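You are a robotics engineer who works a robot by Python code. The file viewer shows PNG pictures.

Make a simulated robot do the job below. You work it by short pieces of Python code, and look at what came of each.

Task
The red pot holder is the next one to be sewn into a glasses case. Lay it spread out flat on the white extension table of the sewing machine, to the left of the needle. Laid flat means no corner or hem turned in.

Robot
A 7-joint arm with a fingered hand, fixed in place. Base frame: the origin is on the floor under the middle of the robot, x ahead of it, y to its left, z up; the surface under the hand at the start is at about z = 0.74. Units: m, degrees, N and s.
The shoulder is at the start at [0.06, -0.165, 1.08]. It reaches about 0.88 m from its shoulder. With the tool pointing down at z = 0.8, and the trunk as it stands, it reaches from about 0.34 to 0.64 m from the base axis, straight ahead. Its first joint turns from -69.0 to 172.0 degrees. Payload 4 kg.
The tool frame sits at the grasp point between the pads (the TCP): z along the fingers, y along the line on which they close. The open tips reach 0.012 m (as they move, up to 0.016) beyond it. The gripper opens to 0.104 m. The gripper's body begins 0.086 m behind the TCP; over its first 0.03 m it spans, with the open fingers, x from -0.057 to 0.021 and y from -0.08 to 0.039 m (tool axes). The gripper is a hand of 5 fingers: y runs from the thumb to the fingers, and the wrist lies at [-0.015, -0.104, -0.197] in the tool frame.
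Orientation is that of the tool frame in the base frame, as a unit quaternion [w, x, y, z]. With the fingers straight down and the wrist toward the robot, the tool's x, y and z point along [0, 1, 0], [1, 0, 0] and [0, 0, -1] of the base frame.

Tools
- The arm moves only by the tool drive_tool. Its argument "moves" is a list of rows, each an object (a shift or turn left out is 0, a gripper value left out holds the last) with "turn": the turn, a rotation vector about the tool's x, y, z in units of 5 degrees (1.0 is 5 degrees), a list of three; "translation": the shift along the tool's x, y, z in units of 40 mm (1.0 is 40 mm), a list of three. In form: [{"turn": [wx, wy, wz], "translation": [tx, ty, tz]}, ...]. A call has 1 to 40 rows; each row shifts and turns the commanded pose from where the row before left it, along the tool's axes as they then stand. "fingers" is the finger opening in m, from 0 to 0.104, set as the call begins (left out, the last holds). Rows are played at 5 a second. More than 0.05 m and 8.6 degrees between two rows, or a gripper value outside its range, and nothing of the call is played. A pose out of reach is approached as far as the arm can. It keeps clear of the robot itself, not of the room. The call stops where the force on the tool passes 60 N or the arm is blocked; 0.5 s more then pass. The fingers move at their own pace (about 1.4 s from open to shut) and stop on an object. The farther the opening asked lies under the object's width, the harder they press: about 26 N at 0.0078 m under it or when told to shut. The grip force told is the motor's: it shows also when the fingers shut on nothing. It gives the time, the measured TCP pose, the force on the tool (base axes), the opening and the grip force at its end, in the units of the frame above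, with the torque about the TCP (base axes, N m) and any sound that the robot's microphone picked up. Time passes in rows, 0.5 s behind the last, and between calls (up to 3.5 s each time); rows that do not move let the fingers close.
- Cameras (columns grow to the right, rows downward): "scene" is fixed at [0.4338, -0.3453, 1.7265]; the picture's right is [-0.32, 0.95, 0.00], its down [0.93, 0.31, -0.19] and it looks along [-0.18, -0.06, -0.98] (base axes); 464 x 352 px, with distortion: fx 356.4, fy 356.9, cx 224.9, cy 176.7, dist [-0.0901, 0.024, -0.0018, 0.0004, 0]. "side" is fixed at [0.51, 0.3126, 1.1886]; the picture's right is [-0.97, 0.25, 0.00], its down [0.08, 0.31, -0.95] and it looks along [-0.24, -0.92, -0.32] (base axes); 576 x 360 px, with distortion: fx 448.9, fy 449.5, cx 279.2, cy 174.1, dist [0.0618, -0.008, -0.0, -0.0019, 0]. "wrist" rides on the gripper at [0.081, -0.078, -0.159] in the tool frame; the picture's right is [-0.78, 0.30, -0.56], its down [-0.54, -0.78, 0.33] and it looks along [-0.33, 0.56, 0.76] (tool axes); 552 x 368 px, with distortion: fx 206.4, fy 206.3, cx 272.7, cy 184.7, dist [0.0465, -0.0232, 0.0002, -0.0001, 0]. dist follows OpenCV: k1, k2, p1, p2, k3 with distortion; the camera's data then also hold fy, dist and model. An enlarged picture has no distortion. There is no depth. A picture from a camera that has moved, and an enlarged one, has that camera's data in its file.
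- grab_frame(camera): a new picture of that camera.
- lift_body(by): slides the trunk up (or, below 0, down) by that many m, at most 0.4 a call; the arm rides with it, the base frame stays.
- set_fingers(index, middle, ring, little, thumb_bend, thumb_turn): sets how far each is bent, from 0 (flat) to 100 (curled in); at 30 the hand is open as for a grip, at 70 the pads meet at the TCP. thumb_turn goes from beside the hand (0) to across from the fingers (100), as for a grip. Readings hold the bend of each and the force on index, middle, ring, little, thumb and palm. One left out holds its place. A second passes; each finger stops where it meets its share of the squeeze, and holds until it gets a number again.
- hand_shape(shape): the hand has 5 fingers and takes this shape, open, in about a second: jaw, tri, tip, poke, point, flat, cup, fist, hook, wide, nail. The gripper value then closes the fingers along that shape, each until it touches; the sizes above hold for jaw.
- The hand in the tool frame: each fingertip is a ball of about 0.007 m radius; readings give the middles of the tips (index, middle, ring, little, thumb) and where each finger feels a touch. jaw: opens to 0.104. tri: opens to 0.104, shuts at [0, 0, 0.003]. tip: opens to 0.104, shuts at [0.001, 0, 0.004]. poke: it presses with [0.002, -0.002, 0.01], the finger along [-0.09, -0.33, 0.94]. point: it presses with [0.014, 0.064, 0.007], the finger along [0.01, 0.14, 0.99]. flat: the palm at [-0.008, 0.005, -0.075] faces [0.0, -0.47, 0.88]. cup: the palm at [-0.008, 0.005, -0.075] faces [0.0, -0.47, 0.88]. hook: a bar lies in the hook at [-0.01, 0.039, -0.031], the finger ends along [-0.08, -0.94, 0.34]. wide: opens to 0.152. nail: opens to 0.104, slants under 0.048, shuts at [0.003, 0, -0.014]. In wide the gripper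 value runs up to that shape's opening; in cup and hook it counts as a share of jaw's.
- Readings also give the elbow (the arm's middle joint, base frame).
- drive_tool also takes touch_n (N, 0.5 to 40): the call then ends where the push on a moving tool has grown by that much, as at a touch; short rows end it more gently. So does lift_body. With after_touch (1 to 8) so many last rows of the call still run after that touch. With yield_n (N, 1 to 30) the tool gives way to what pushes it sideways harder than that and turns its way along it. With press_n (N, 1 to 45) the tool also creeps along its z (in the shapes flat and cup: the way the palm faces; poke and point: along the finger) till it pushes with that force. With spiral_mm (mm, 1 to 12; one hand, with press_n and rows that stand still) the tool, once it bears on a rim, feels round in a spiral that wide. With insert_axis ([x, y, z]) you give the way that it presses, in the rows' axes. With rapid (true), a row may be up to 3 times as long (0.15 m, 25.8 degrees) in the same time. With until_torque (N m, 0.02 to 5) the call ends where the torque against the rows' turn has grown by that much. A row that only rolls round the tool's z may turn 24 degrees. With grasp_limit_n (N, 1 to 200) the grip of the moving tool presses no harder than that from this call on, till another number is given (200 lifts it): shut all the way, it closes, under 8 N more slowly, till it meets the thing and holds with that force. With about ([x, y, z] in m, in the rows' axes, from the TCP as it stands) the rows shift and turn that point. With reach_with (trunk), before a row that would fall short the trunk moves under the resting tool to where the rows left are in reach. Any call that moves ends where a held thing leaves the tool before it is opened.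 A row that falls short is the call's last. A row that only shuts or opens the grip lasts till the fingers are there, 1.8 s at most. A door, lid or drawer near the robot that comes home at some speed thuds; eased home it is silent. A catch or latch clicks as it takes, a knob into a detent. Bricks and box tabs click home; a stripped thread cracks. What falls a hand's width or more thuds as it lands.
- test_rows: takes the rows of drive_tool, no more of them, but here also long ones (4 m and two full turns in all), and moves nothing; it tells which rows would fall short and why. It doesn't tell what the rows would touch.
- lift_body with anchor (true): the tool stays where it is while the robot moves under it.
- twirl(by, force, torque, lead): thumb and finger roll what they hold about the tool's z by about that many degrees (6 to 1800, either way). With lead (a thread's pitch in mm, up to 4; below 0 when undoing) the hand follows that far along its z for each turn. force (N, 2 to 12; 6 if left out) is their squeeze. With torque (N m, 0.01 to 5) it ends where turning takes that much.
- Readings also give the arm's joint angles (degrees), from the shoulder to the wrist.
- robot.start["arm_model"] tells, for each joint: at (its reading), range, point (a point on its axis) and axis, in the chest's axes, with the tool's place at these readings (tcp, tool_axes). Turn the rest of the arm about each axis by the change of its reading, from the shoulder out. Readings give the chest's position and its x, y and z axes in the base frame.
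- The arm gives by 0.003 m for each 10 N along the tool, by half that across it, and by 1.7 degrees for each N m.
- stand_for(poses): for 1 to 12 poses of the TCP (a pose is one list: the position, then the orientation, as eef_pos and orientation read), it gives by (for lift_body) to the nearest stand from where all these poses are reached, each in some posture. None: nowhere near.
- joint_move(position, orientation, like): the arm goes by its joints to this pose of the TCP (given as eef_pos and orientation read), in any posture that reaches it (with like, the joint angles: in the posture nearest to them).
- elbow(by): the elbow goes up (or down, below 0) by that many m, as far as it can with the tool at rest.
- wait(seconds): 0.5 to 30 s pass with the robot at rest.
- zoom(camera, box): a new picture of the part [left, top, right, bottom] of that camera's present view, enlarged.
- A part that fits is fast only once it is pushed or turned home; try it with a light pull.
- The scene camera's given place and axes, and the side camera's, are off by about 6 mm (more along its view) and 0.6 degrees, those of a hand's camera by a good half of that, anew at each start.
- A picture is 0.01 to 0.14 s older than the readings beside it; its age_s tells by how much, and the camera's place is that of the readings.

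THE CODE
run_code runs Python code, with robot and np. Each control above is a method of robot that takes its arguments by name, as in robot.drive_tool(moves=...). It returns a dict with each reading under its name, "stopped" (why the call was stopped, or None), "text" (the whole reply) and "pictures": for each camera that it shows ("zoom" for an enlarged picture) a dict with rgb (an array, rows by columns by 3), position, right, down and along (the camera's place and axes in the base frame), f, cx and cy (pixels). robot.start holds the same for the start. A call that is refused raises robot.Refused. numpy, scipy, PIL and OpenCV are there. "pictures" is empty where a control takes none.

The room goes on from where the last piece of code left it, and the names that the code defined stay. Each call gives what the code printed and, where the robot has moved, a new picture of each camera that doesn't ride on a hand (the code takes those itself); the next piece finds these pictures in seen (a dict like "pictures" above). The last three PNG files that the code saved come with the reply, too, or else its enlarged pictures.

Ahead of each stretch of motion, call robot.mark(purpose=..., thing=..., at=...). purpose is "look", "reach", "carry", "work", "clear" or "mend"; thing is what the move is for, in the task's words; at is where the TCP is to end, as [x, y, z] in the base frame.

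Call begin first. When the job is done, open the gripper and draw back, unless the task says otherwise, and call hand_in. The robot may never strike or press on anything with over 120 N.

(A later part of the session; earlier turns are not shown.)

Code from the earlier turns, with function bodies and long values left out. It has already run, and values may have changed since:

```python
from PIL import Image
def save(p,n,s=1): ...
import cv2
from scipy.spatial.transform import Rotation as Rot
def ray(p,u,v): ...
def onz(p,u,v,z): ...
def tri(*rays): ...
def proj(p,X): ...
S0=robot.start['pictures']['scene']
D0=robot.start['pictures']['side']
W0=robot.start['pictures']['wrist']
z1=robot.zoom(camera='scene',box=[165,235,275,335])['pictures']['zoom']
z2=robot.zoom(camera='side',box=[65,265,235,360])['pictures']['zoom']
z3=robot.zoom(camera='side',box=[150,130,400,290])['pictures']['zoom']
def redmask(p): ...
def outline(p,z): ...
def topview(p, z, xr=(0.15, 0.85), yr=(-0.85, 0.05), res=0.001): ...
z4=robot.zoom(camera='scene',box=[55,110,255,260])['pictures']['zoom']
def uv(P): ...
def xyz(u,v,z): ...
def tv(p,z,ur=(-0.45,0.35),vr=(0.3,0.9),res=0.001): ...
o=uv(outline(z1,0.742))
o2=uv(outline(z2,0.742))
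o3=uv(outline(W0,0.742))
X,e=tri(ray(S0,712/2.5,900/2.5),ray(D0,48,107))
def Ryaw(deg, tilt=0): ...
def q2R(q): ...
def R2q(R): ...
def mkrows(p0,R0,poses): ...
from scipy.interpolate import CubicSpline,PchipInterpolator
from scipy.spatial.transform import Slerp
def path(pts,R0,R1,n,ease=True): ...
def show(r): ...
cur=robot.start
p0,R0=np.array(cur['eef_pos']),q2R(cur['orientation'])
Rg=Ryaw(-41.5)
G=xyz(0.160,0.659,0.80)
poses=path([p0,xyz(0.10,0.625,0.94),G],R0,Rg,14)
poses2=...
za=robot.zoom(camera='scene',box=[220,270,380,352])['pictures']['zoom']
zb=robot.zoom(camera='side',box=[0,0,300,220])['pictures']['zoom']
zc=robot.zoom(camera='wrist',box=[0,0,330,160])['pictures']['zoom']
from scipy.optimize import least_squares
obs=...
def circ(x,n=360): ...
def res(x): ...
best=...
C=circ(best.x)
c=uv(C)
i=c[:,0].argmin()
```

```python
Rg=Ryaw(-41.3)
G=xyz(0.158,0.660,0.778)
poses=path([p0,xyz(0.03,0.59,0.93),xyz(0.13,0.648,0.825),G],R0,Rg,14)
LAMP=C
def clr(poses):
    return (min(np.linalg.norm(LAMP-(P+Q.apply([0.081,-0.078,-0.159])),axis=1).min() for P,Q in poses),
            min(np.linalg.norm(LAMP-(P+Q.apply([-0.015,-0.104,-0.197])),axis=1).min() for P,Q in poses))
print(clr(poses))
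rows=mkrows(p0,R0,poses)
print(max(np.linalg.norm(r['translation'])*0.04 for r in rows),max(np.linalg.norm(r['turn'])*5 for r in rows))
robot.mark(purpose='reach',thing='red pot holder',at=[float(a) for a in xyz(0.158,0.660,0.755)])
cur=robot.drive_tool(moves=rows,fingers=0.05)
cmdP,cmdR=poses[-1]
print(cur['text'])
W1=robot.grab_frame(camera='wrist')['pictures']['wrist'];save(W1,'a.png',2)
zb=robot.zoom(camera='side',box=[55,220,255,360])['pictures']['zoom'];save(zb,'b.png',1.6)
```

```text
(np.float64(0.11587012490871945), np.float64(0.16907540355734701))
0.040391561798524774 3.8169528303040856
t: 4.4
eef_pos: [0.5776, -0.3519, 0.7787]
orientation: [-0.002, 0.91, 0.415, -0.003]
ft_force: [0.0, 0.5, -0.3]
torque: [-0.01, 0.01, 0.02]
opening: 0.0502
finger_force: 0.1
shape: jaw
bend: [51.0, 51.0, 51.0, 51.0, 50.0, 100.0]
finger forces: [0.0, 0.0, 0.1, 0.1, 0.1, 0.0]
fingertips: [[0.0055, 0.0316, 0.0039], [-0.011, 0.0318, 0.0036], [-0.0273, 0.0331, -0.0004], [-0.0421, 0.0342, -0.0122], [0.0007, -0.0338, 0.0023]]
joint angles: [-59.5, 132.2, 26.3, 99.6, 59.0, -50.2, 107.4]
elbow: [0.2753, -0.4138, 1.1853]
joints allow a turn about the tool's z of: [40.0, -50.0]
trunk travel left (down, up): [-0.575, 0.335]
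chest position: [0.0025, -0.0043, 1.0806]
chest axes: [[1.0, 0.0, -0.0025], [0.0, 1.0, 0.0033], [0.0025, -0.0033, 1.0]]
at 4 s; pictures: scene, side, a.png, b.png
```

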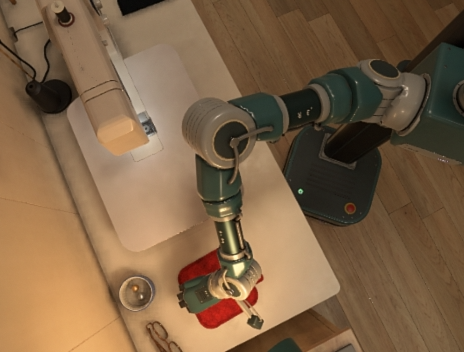

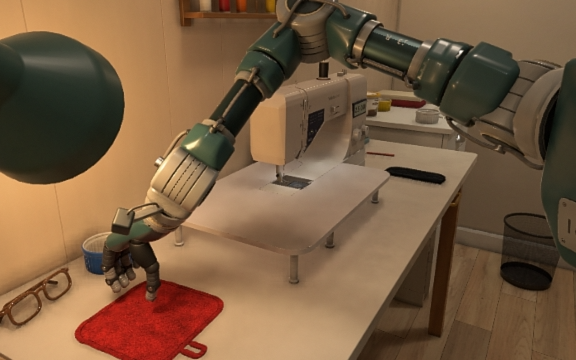

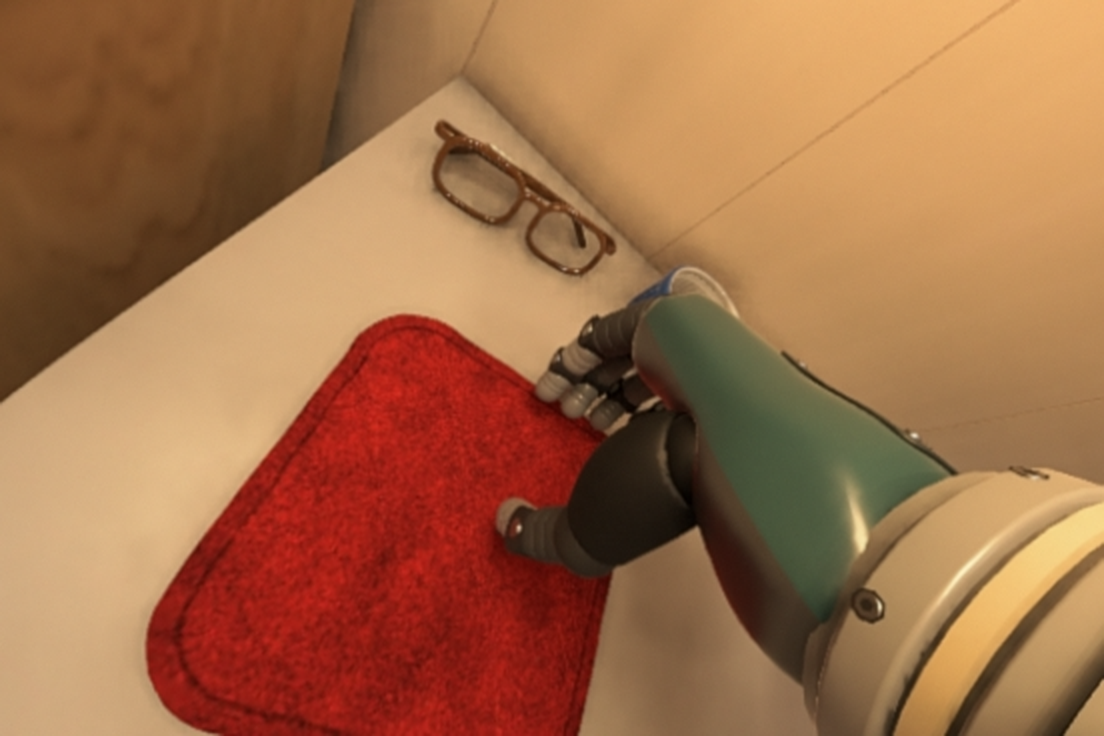

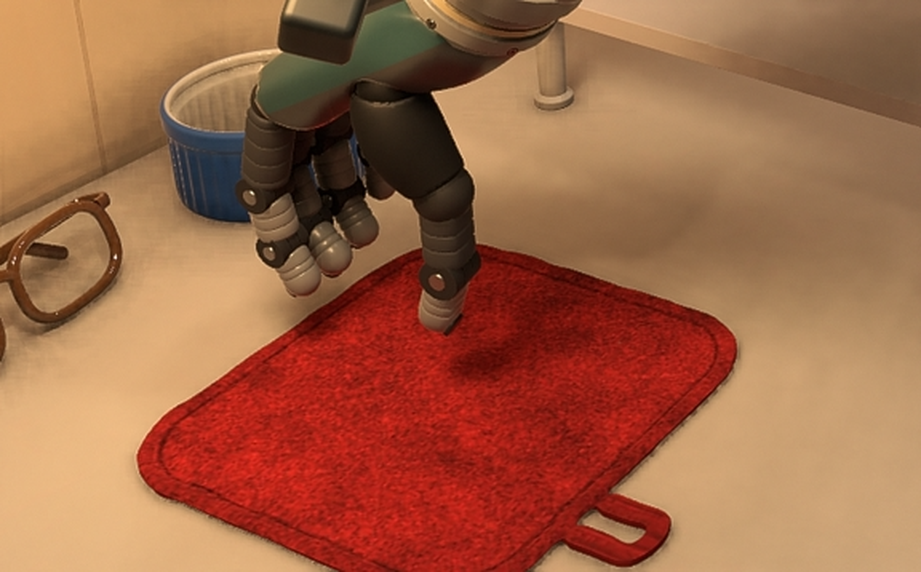

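```python
def tips(r): return np.array(r['eef_pos'])+q2R(r['orientation']).apply(np.array(r['fingertips']))
T=tips(cur);print(uv(T),T[:,2])
im=tv(W1,0.743,ur=(0.0,0.3),vr=(0.48,0.78),res=0.0005)
for a in uv(T): cv2.circle(im,(int((0.3-a[0])/0.0005),int((0.78-a[1])/0.0005)),14,(0,255,0),1)
for a in uv(outline(z1,0.743)): cv2.circle(im,(int((0.3-a[0])/0.0005),int((0.78-a[1])/0.0005)),0,(255,255,255),1)
Image.fromarray(im).save('a.png')
print(proj(W1,T)*2, proj(zb,T)*1.6)
```

```text
[[0.1673 0.6884]
 [0.1508 0.6897]
 [0.1347 0.6922]
 [0.1201 0.6944]
 [0.1579 0.6235]] [0.7746 0.7749 0.779  0.7909 0.7766]
[[542.9802 387.3377]
 [567.809  403.1331]
 [596.1227 414.5812]
 [632.0504 421.2696]
 [508.0095 515.7614]] [[304.0406 284.8245]
 [334.1461 263.34  ]
 [359.7645 234.3924]
 [380.2895 191.7549]
 [439.8111 316.8911]]
at 4 s; pictures: a.png
```

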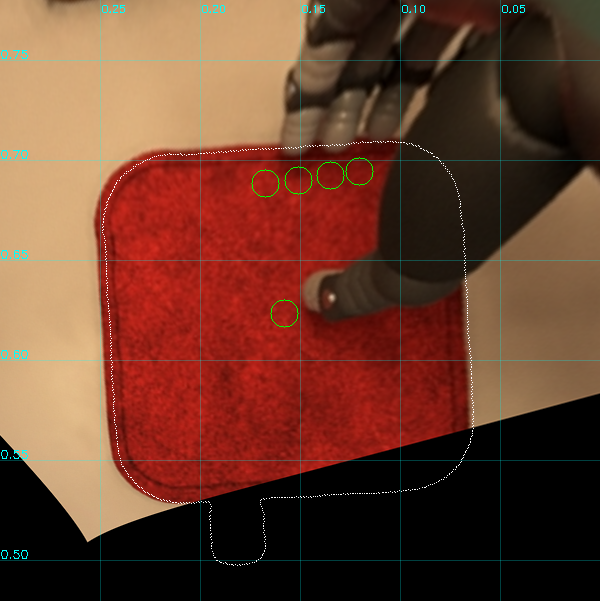

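```python
cur=robot.drive_tool(moves=[{'translation':[0,0,0.22]}]*4,touch_n=3)
show(cur)
if cur['stopped']:
    cur=robot.drive_tool(moves=[{}]*3,press_n=7);show(cur)
    cur=robot.drive_tool(moves=[{}]*5,press_n=7,fingers=0.0);print(cur['text'])
W2=robot.grab_frame(camera='wrist')['pictures']['wrist'];save(W2,'a.png',2)
zb=robot.zoom(camera='side',box=[55,235,235,360])['pictures']['zoom'];save(zb,'b.png',1.6)
```

```text
{'stopped': "stopped in row 4: the force on the tool changed by as much as was asked; the commanded pose now lies on the row's line, as far along as the tool got", 't': 6.2, 'eef_pos': [0.5771, -0.353, 0.7538], 'ft_force': [0.9, 0.5, 2.1], 'opening': 0.0501, 'finger_force': 0.0, 'finger forces': [0.1, 0.1, 0.1, 0.0, 0.0, 0.0], 'joint angles': [-63.6, 132.8, 26.8, 97.9, 55.9, -48.7, 110.5], 'elbow': [0.2806, -0.4101, 1.1683]} uv [0.1585 0.6577]
{'stopped': None, 't': 7.4, 'eef_pos': [0.5775, -0.3531, 0.7536], 'ft_force': [-1.3, 0.5, 8.8], 'opening': 0.0492, 'finger_force': 0.0, 'finger forces': [0.0, 0.0, 0.0, 0.0, 0.1, 0.0], 'joint angles': [-64.0, 132.9, 26.9, 97.9, 55.0, -48.8, 111.3], 'elbow': [0.2791, -0.4085, 1.1675]} uv [0.1587 0.658 ]
t: 8.9
eef_pos: [0.5802, -0.3535, 0.7531]
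orientation: [0.001, 0.91, 0.414, 0.001]
ft_force: [-0.2, 0.7, 8.2]
mean force: [-0.17, -0.06, 7.41]
torque: [0.05, 0.03, 0.0]
opening: 0.0103
finger_force: 0.1
shape: jaw
bend: [67.0, 66.0, 66.0, 67.0, 64.0, 100.0]
finger forces: [0.1, 0.1, 0.0, 0.0, 0.0, 0.1]
fingertips: [[0.0055, 0.0102, 0.0048], [-0.0117, 0.0112, 0.0046], [-0.0267, 0.0125, 0.0007], [-0.0433, 0.014, -0.0114], [0.0003, -0.019, 0.004]]
joint angles: [-63.9, 132.9, 27.0, 97.7, 55.6, -48.6, 110.7]
elbow: [0.2825, -0.4062, 1.1694]
joints allow a turn about the tool's z of: [30.0, -100.0]
trunk travel left (down, up): [-0.575, 0.335]
chest position: [0.0021, -0.0038, 1.0806]
chest axes: [[1.0, 0.0, -0.0015], [0.0, 1.0, 0.0026], [0.0015, -0.0026, 1.0]]
at 9 s; pictures: scene, side, a.png, b.png
```

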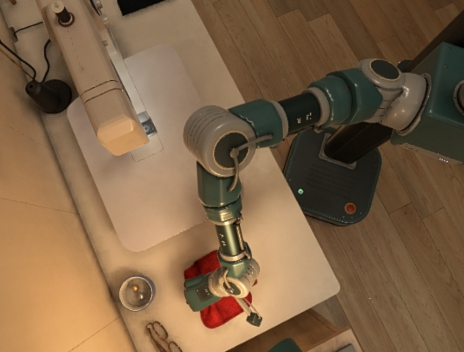

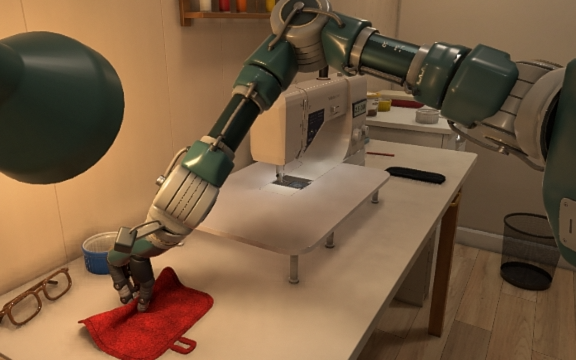

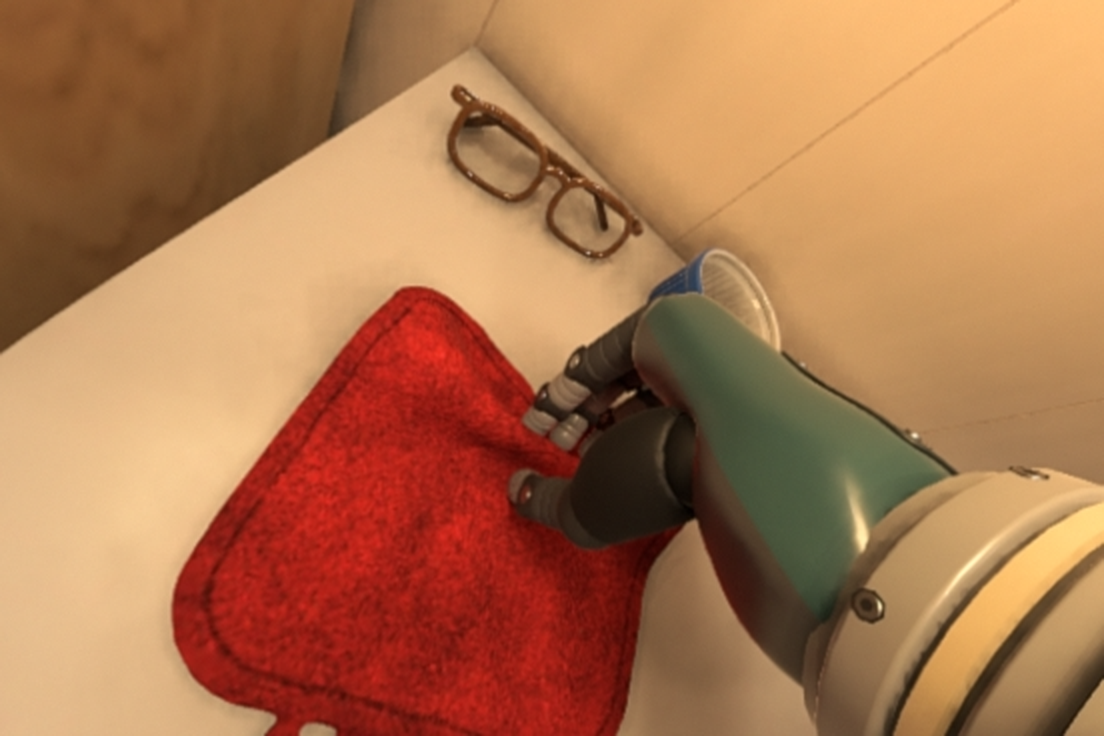

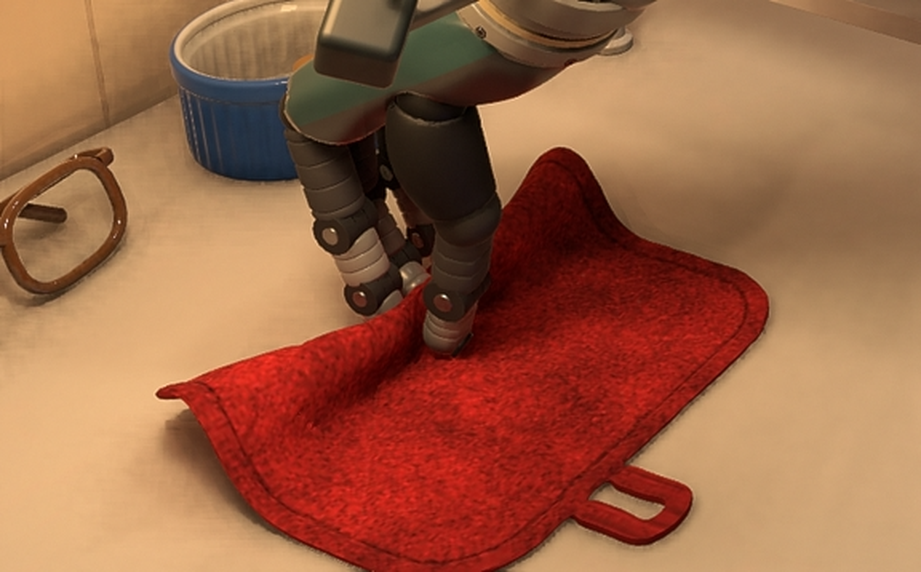

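```python
cur=robot.drive_tool(moves=[{}]*2);print(cur['text'])
W2=robot.grab_frame(camera='wrist')['pictures']['wrist']
za=robot.zoom(camera='wrist',box=[170,120,370,300])['pictures']['zoom'];save(za,'a.png',1.6)
zb=robot.zoom(camera='side',box=[55,235,235,360])['pictures']['zoom'];save(zb,'b.png',1.6)
```

```text
t: 10.8
eef_pos: [0.5784, -0.3526, 0.754]
orientation: [0.0, 0.91, 0.414, 0.001]
ft_force: [-2.2, 0.4, 8.6]
mean force: [-1.59, 0.81, 7.64]
torque: [0.0, 0.04, 0.02]
opening: 0.0
finger_force: 25.6
shape: jaw
bend: [69.0, 71.0, 72.0, 72.0, 68.0, 100.0]
finger forces: [0.0, 0.1, 0.0, 0.0, 0.1, 0.1]
fingertips: [[0.0071, 0.0031, 0.0055], [-0.01, 0.0018, 0.0038], [-0.0284, -0.0011, 0.0001], [-0.0433, 0.002, -0.012], [0.0011, -0.0112, 0.0025]]
joint angles: [-63.9, 132.9, 26.9, 97.8, 55.6, -48.6, 110.7]
elbow: [0.2813, -0.4081, 1.1707]
joints allow a turn about the tool's z of: [30.0, -100.0]
trunk travel left (down, up): [-0.575, 0.335]
chest position: [0.0018, -0.0037, 1.0806]
chest axes: [[1.0, 0.0, -0.0013], [0.0, 1.0, 0.0026], [0.0013, -0.0026, 1.0]]
at 11 s; pictures: scene, side, a.png, b.png
```

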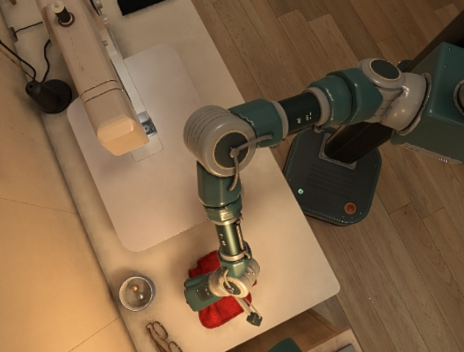

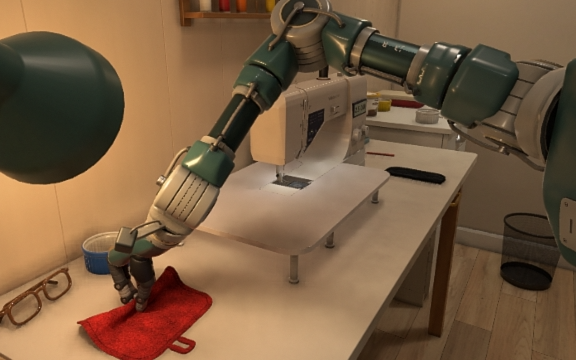

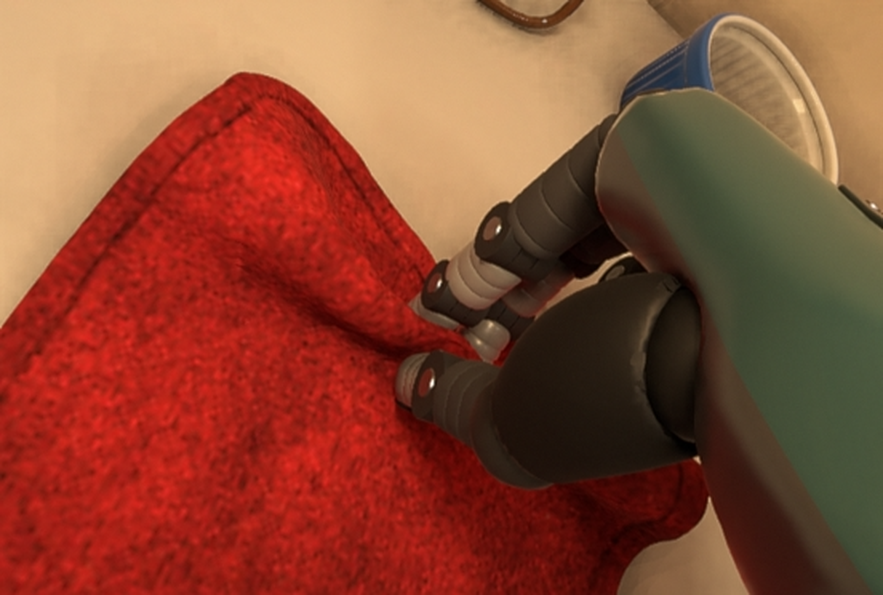

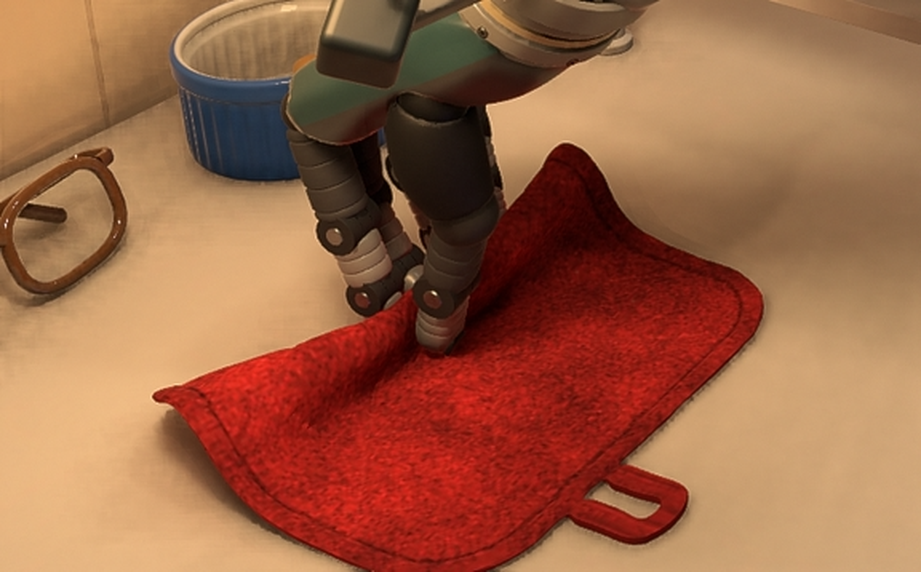

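```python
p0,R0=np.array(cur['eef_pos']),q2R(cur['orientation'])
a=uv(p0)
poses=path([p0,xyz(a[0]-0.001,a[1]-0.003,0.785),xyz(0.14,0.62,0.87),xyz(0.095,0.575,0.965)],R0,Ryaw(-43),12)
print(clr(poses))
rows=mkrows(p0,R0,poses)
robot.mark(purpose='carry',thing='red pot holder',at=[float(a) for a in xyz(-0.125,0.66,0.835)])
cur=robot.drive_tool(moves=rows);show(cur)
W2=robot.grab_frame(camera='wrist')['pictures']['wrist'];save(W2,'a.png',2)
zb=robot.zoom(camera='side',box=[80,100,340,300])['pictures']['zoom'];save(zb,'b.png',1.6)
```

```text
(np.float64(0.06116975453554409), np.float64(0.13633723219573593))
{'stopped': None, 't': 14.0, 'eef_pos': [0.4735, -0.3397, 0.9629], 'ft_force': [-0.1, 0.2, 0.3], 'opening': 0.0, 'finger_force': 26.1, 'finger forces': [0.0, 0.0, 0.1, 0.1, 0.0, 0.1], 'joint angles': [-18.9, 119.1, 20.9, 122.5, 74.9, -74.1, 93.2], 'elbow': [0.1314, -0.4597, 1.2377]} uv [0.0946 0.575 ]
at 14 s; pictures: scene, side, a.png, b.png
```

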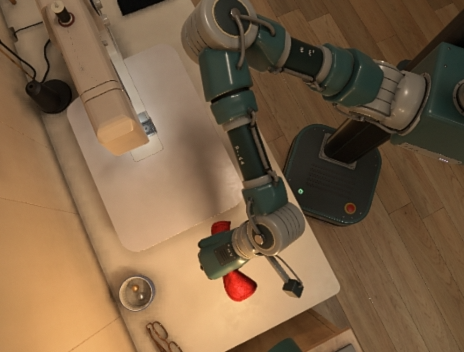

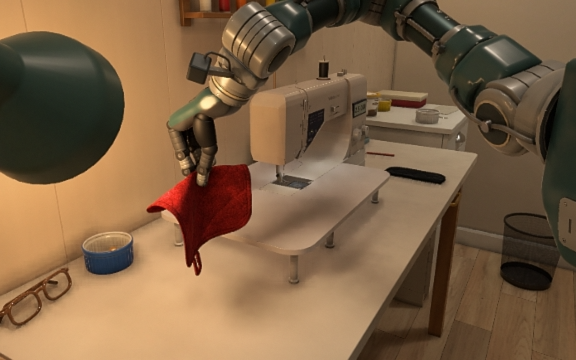

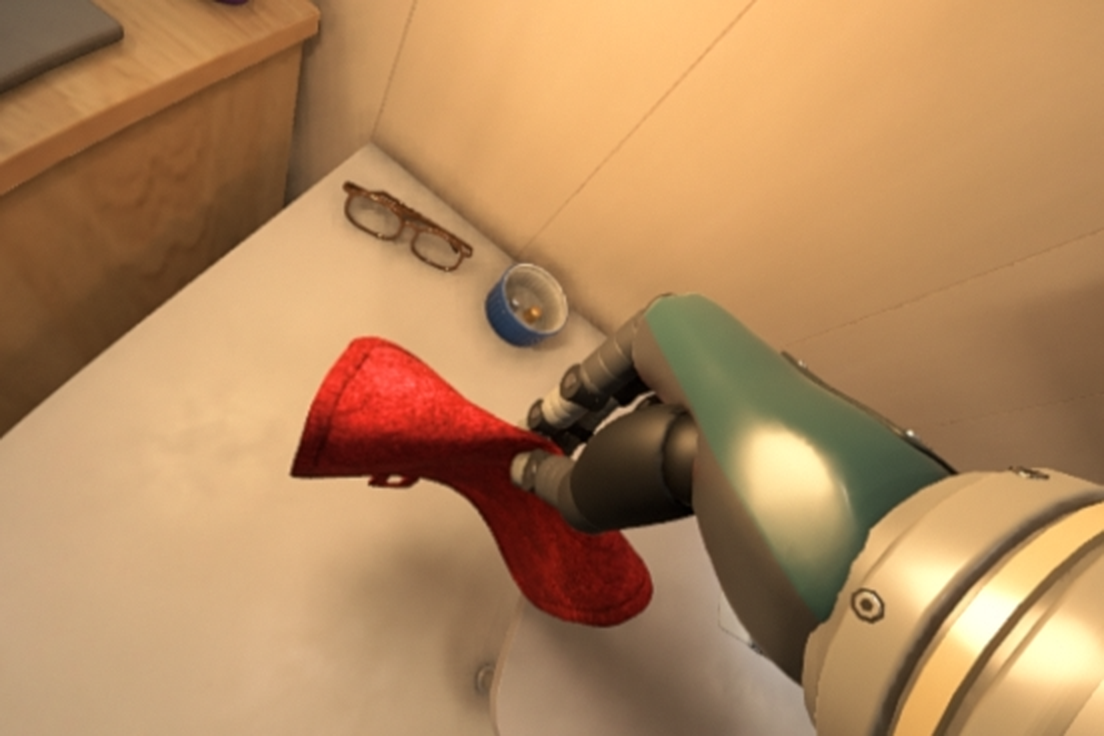

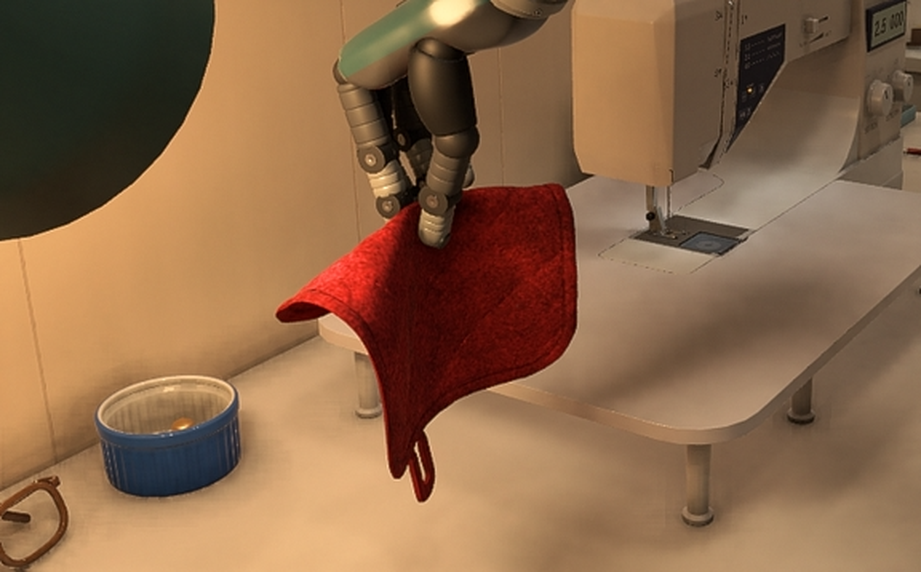

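```python
for n,a,b in (('loop',(422,500),(395,484)),('front left corner',(397,476),(296,474)),('far left corner',(278,315),(368,340)),('front right',(560,360),(560,612))):
    X,e=tri(ray(zb,a[0]/1.6,a[1]/1.6),ray(W2,b[0]/2,b[1]/2));print(n,uv(X),X[2],e)
for n,a in (('loop',(422,500)),('flc',(397,476))):
    for z in (0.80,0.81,0.82,0.83,0.84,0.85): print(n,z,uv(onz(zb,a[0]/1.6,a[1]/1.6,z)))
za=robot.zoom(camera='wrist',box=[130,150,350,330])['pictures']['zoom'];save(za,'a.png',1.6)
zs=robot.zoom(camera='scene',box=[170,200,310,320])['pictures']['zoom'];save(zs,'b.png',1.6)
```

```text
loop [0.115  0.5634] 0.8127217223703497 [3.834674624564047e-05, 3.834674624559226e-05]
front left corner [0.1706 0.5314] 0.8651547349842004 [0.0025554962350940406, 0.0025554962350940826]
far left corner [0.1823 0.5836] 0.942320903603854 [0.0014293619371474994, 0.0014293619371476738]
front right [-0.0028  0.538 ] 0.8613281675128659 [0.012929370983618705, 0.012929370983618705]
loop 0.8 [0.0992 0.5777]
loop 0.81 [0.1116 0.5664]
loop 0.82 [0.124  0.5552]
loop 0.83 [0.1364 0.5439]
loop 0.84 [0.1488 0.5326]
loop 0.85 [0.1613 0.5213]
flc 0.8 [0.0863 0.6075]
flc 0.81 [0.099  0.5954]
flc 0.82 [0.1118 0.5834]
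flc 0.83 [0.1245 0.5714]
flc 0.84 [0.1373 0.5593]
flc 0.85 [0.15   0.5473]
at 18 s; pictures: a.png, b.png
```

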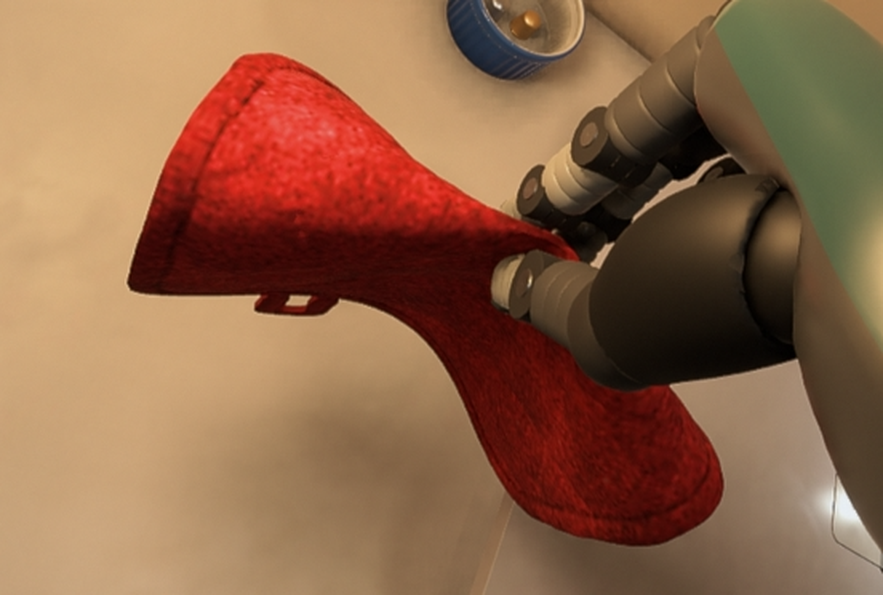

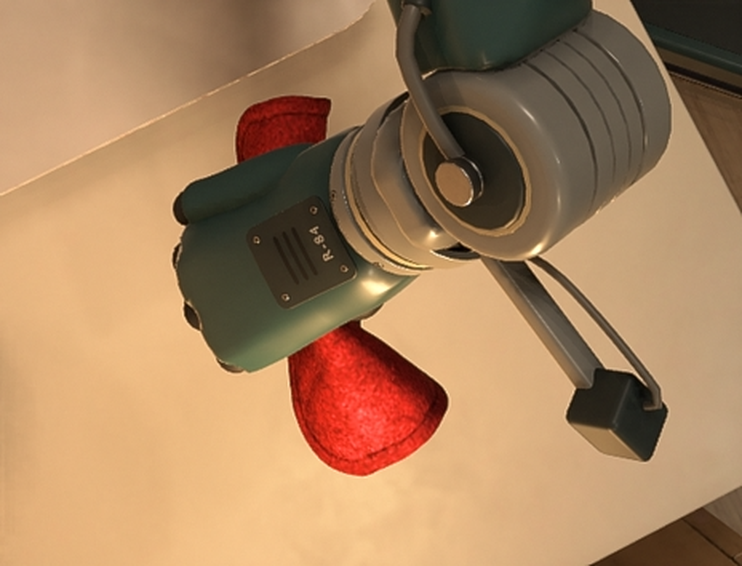

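```python
p0,R0=np.array(cur['eef_pos']),q2R(cur['orientation'])
Rp=Ryaw(-45)
pts=[p0,xyz(0.03,0.535,0.992),xyz(-0.06,0.495,0.998),xyz(-0.112,0.487,0.992),xyz(-0.125,0.515,0.975),xyz(-0.125,0.555,0.948),xyz(-0.125,0.60,0.908)]
poses=path(pts,R0,Rp,22)
print(clr(poses))
rows=mkrows(p0,R0,poses)
t=robot.test_rows(moves=rows);print(t['text'])
for P,Q in poses: print(uv(P),P[2].round(3))
```

```text
(np.float64(0.08836681328390705), np.float64(0.18867202421120563))
every row is in reach
fingertips at the last pose, as now bent (base frame): [[0.343, -0.509, 0.902], [0.33, -0.52, 0.903], [0.315, -0.53, 0.907], [0.307, -0.543, 0.919], [0.328, -0.503, 0.904]]
[0.0885 0.5707] 0.967
[0.0803 0.5652] 0.972
[0.0702 0.5586] 0.978
[0.0582 0.5512] 0.984
[0.0445 0.5431] 0.989
[0.0292 0.5345] 0.992
[0.0122 0.5255] 0.994
[-0.0065  0.5162] 0.996
[-0.0264  0.5073] 0.997
[-0.047   0.4993] 0.998
[-0.0684  0.4923] 0.998
[-0.0933  0.4849] 0.996
[-0.1118  0.4868] 0.992
[-0.121   0.5028] 0.983
[-0.126   0.5201] 0.972
[-0.1262  0.5366] 0.961
[-0.1251  0.552 ] 0.95
[-0.125   0.5652] 0.94
[-0.125   0.5767] 0.93
[-0.125   0.5864] 0.921
[-0.125   0.5942] 0.914
[-0.125  0.6  ] 0.908
at 22 s; pictures: scene, side
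```

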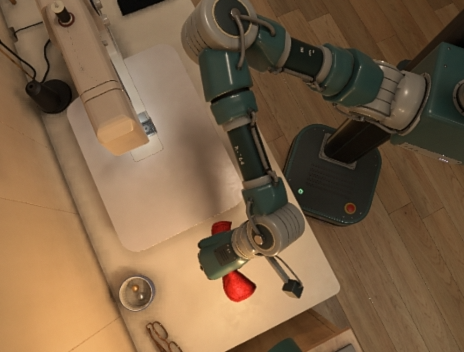

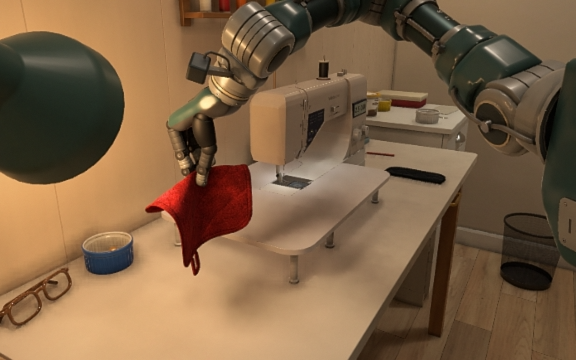

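```python
robot.mark(purpose='carry',thing='red pot holder',at=[float(a) for a in xyz(-0.125,0.66,0.836)])
cur=robot.drive_tool(moves=rows);show(cur)
W3=robot.grab_frame(camera='wrist')['pictures']['wrist'];save(W3,'a.png',2)
zb=robot.zoom(camera='side',box=[170,130,370,270])['pictures']['zoom'];save(zb,'b.png',1.6)
```

```text
{'stopped': None, 't': 26.6, 'eef_pos': [0.3355, -0.511, 0.9073], 'ft_force': [0.0, -0.9, -0.1], 'opening': 0.0, 'finger_force': 26.3, 'finger forces': [0.1, 0.0, 0.0, 0.0, 0.1, 0.1], 'joint angles': [56.6, 119.5, -64.1, 125.4, 65.9, -58.8, 66.7], 'elbow': [-0.0629, -0.4694, 1.1736]} uv [-0.1241  0.5986]
at 27 s; pictures: scene, side, a.png, b.png
```

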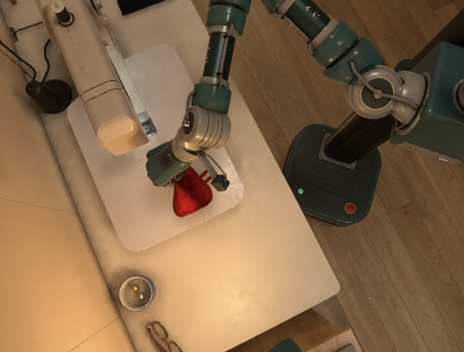

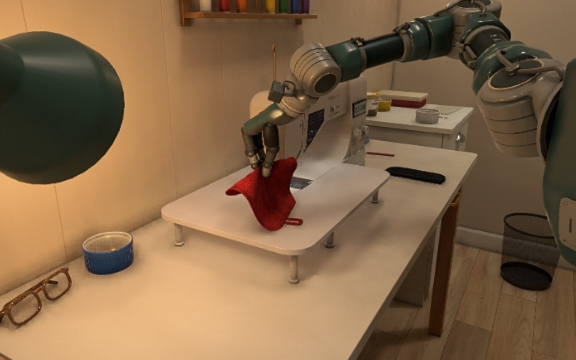

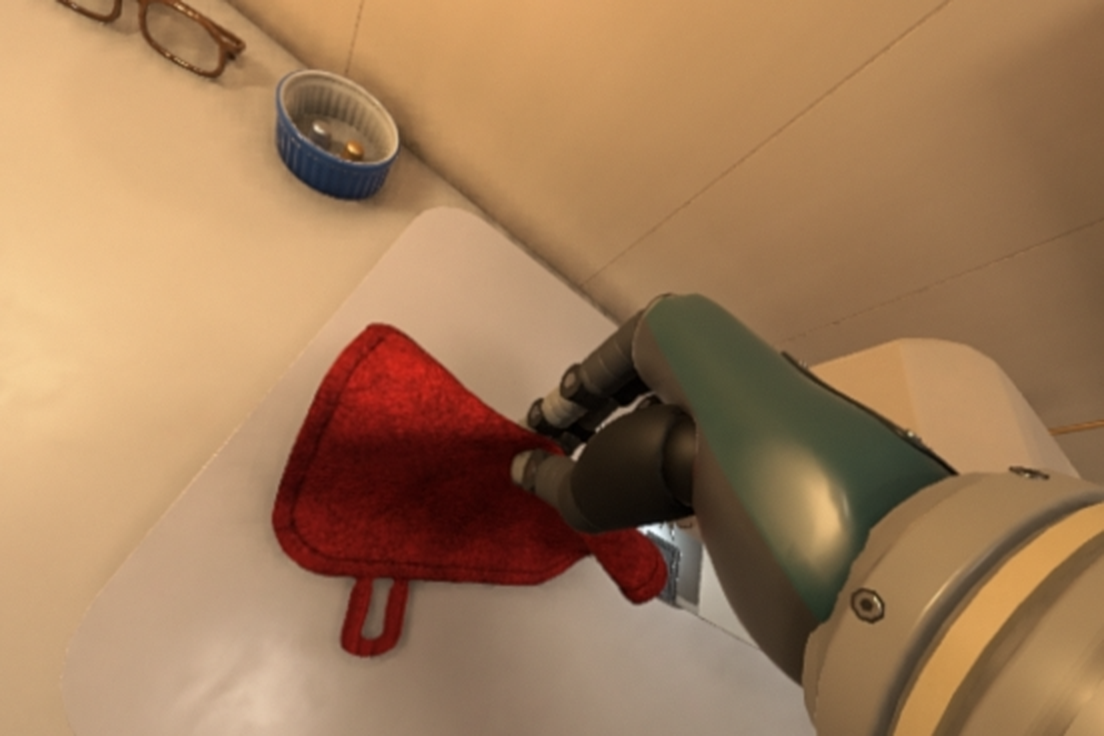

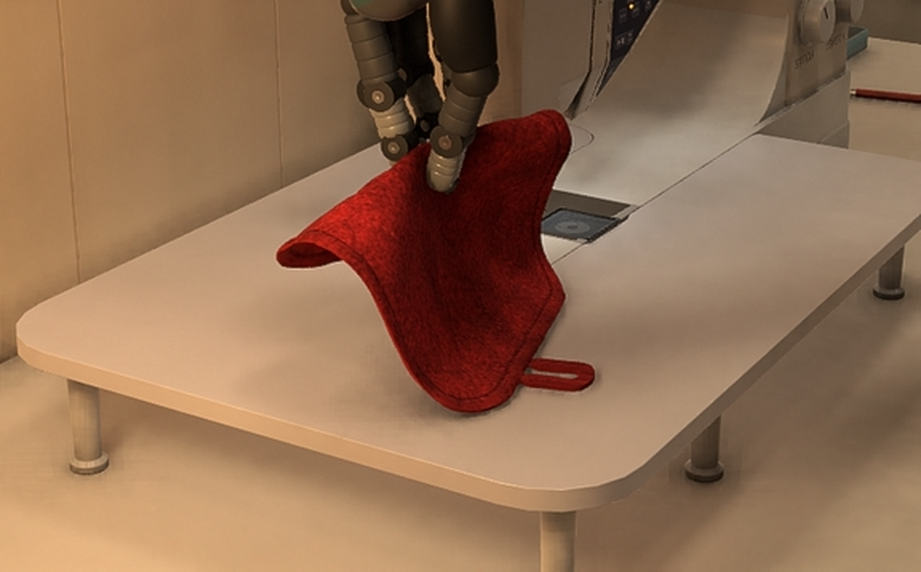

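```python
a=tv(W3,0.825,ur=(-0.3,0.02),vr=(0.43,0.80),res=0.0006);b=tv(zb,0.825,ur=(-0.3,0.02),vr=(0.43,0.80),res=0.0006)
Image.fromarray(np.hstack([a,b])).save('a.png')
for n,a,b in (('loop',(592,378),(362,655)),('front left corner',(465,411),(290,560)),('far left corner',(278,258),(378,324)),('front right',(565,295),(545,582)),('far right',(570,125),(640,602))):
    X,e=tri(ray(zb,a[0]/1.6,a[1]/1.6),ray(W3,b[0]/2,b[1]/2));print(n,uv(X),X[2],e)
```

```text
loop [-0.1171  0.5012] 0.8234703727899143 [0.00020682895153075316, 0.00020682895153084911]
front left corner [-0.0633  0.5308] 0.822022396246008 [0.005788985160461778, 0.005788985160461755]
far left corner [-0.0383  0.6207] 0.8862149774467876 [0.0002348056611538265, 0.00023480566115370837]
front right [-0.2064  0.5638] 0.8206413442658613 [0.00016938181577712654, 0.00016938181577711488]
far right [-0.1927  0.5555] 0.9183561418104251 [0.0004568410386954586, 0.00045684103869550203]
at 27 s; pictures: a.png
```

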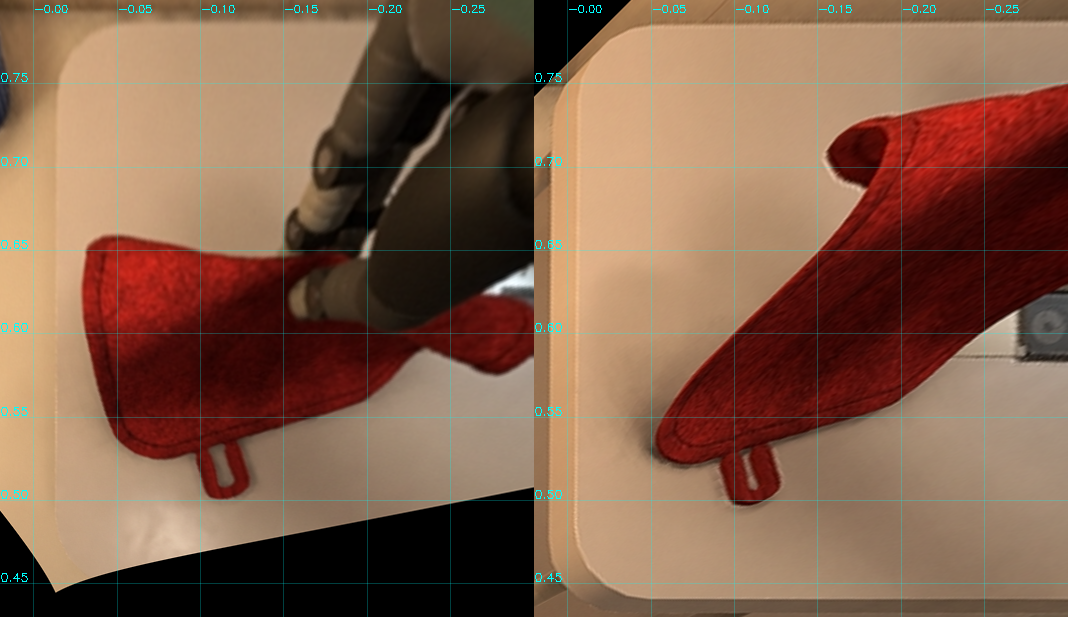

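```python
p0,R0=np.array(cur['eef_pos']),q2R(cur['orientation'])
poses=path([p0,xyz(-0.126,0.638,0.875),xyz(-0.127,0.668,0.848)],R0,Ryaw(-47),8)
cur=robot.drive_tool(moves=mkrows(p0,R0,poses));show(cur)
W4=robot.grab_frame(camera='wrist')['pictures']['wrist'];save(W4,'a.png',2)
zb=robot.zoom(camera='side',box=[170,140,340,255])['pictures']['zoom'];save(zb,'b.png',1.6)
zs=robot.zoom(camera='scene',box=[110,130,240,240])['pictures']['zoom'];save(zs,'c.png',1.6)
```

```text
{'stopped': None, 't': 29.3, 'eef_pos': [0.382, -0.563, 0.8458], 'ft_force': [0.4, 0.5, 0.8], 'opening': 0.0, 'finger_force': 26.3, 'finger forces': [0.0, 0.1, 0.1, 0.1, 0.1, 0.1], 'joint angles': [52.9, 108.6, -68.9, 111.2, 59.4, -53.0, 68.3], 'elbow': [-0.0092, -0.493, 1.1392]} uv [-0.128   0.6682]
at 29 s; pictures: scene, side, a.png, b.png, c.png
```

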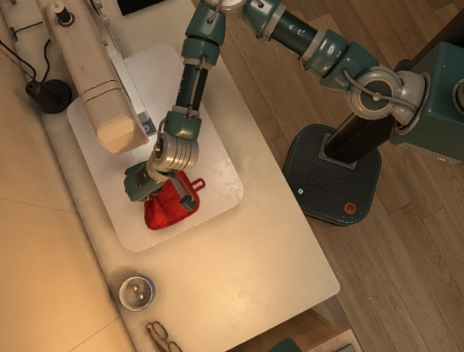

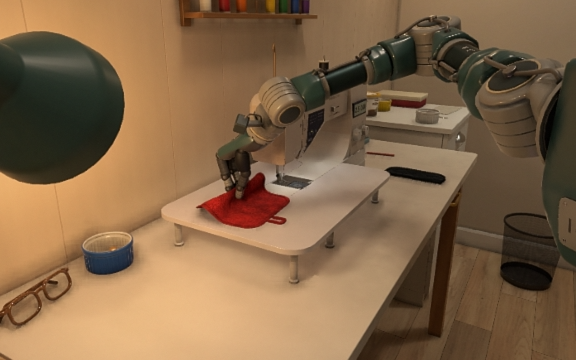

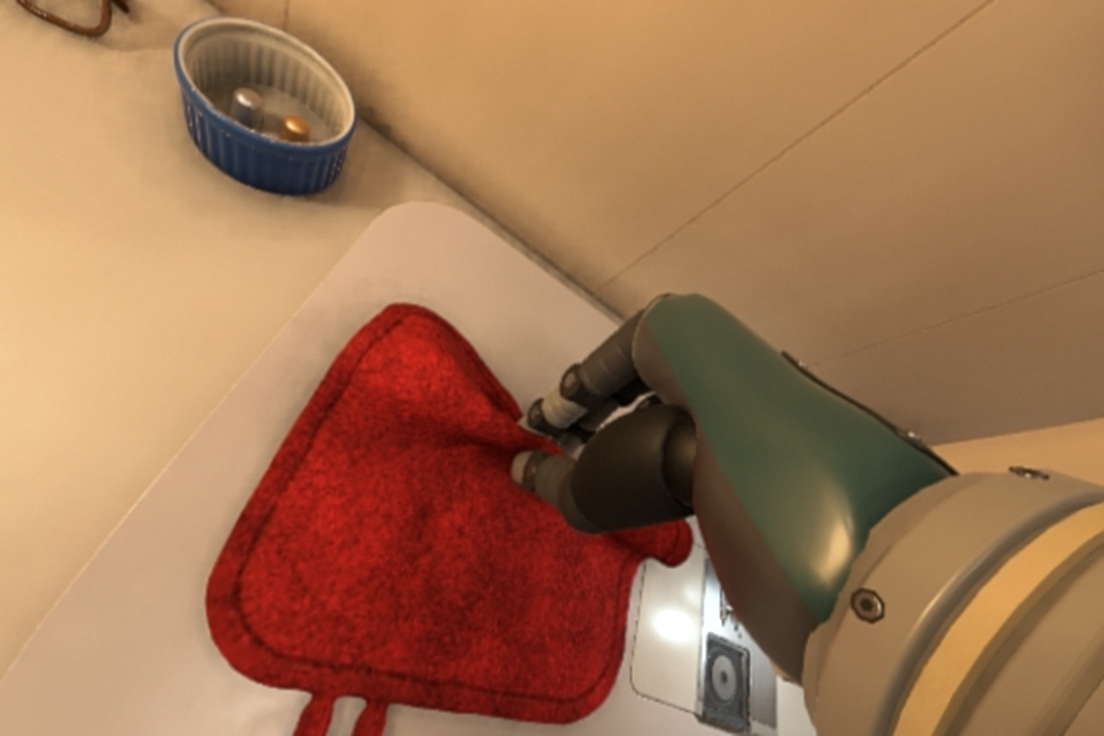

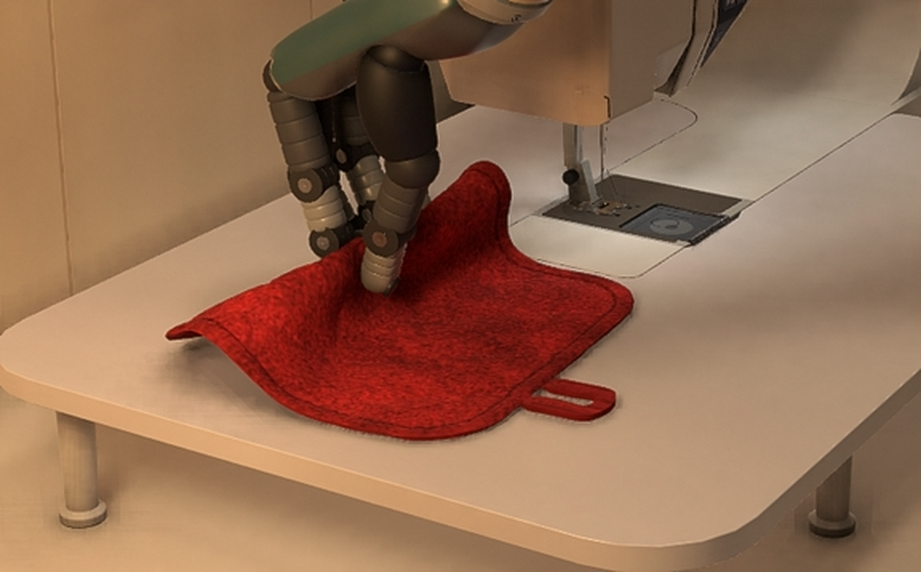

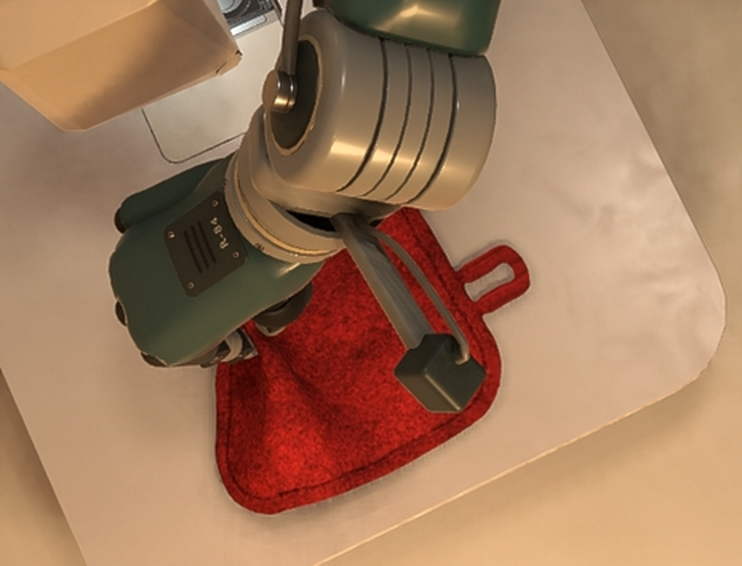

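```python
cur=robot.drive_tool(moves=[{'translation':[0,-0.02,0.125]}]*3,touch_n=2.0);show(cur)
robot.mark(purpose='clear',thing='red pot holder',at=[float(a) for a in cur['eef_pos']])
cur=robot.drive_tool(moves=[{}]*3,fingers=0.055);show(cur)
W5=robot.grab_frame(camera='wrist')['pictures']['wrist'];save(W5,'a.png',2)
zb=robot.zoom(camera='side',box=[170,140,340,255])['pictures']['zoom'];save(zb,'b.png',1.6)
zs=robot.zoom(camera='scene',box=[110,130,240,240])['pictures']['zoom'];save(zs,'c.png',1.6)
```

```text
{'stopped': "stopped in row 3: the force on the tool changed by as much as was asked; the commanded pose now lies on the row's line, as far along as the tool got", 't': 30.8, 'eef_pos': [0.3815, -0.561, 0.8336], 'ft_force': [-1.2, 0.1, 1.7], 'opening': 0.0, 'finger_force': 25.9, 'finger forces': [0.0, 0.0, 0.0, 0.0, 0.0, 0.0], 'joint angles': [52.3, 108.1, -70.3, 111.3, 57.6, -51.6, 70.1], 'elbow': [-0.0044, -0.4963, 1.1389]} uv [-0.1269  0.6664]
{'stopped': None, 't': 32.3, 'eef_pos': [0.3816, -0.5611, 0.8333], 'ft_force': [0.0, 0.8, -0.9], 'opening': 0.0562, 'finger_force': 0.1, 'finger forces': [0.0, 0.0, 0.0, 0.0, 0.0, 0.1], 'joint angles': [52.3, 108.1, -70.4, 111.3, 57.5, -51.6, 70.2], 'elbow': [-0.0044, -0.4963, 1.1389]} uv [-0.1269  0.6666]
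at 32 s; pictures: scene, side, a.png, b.png, c.png
```

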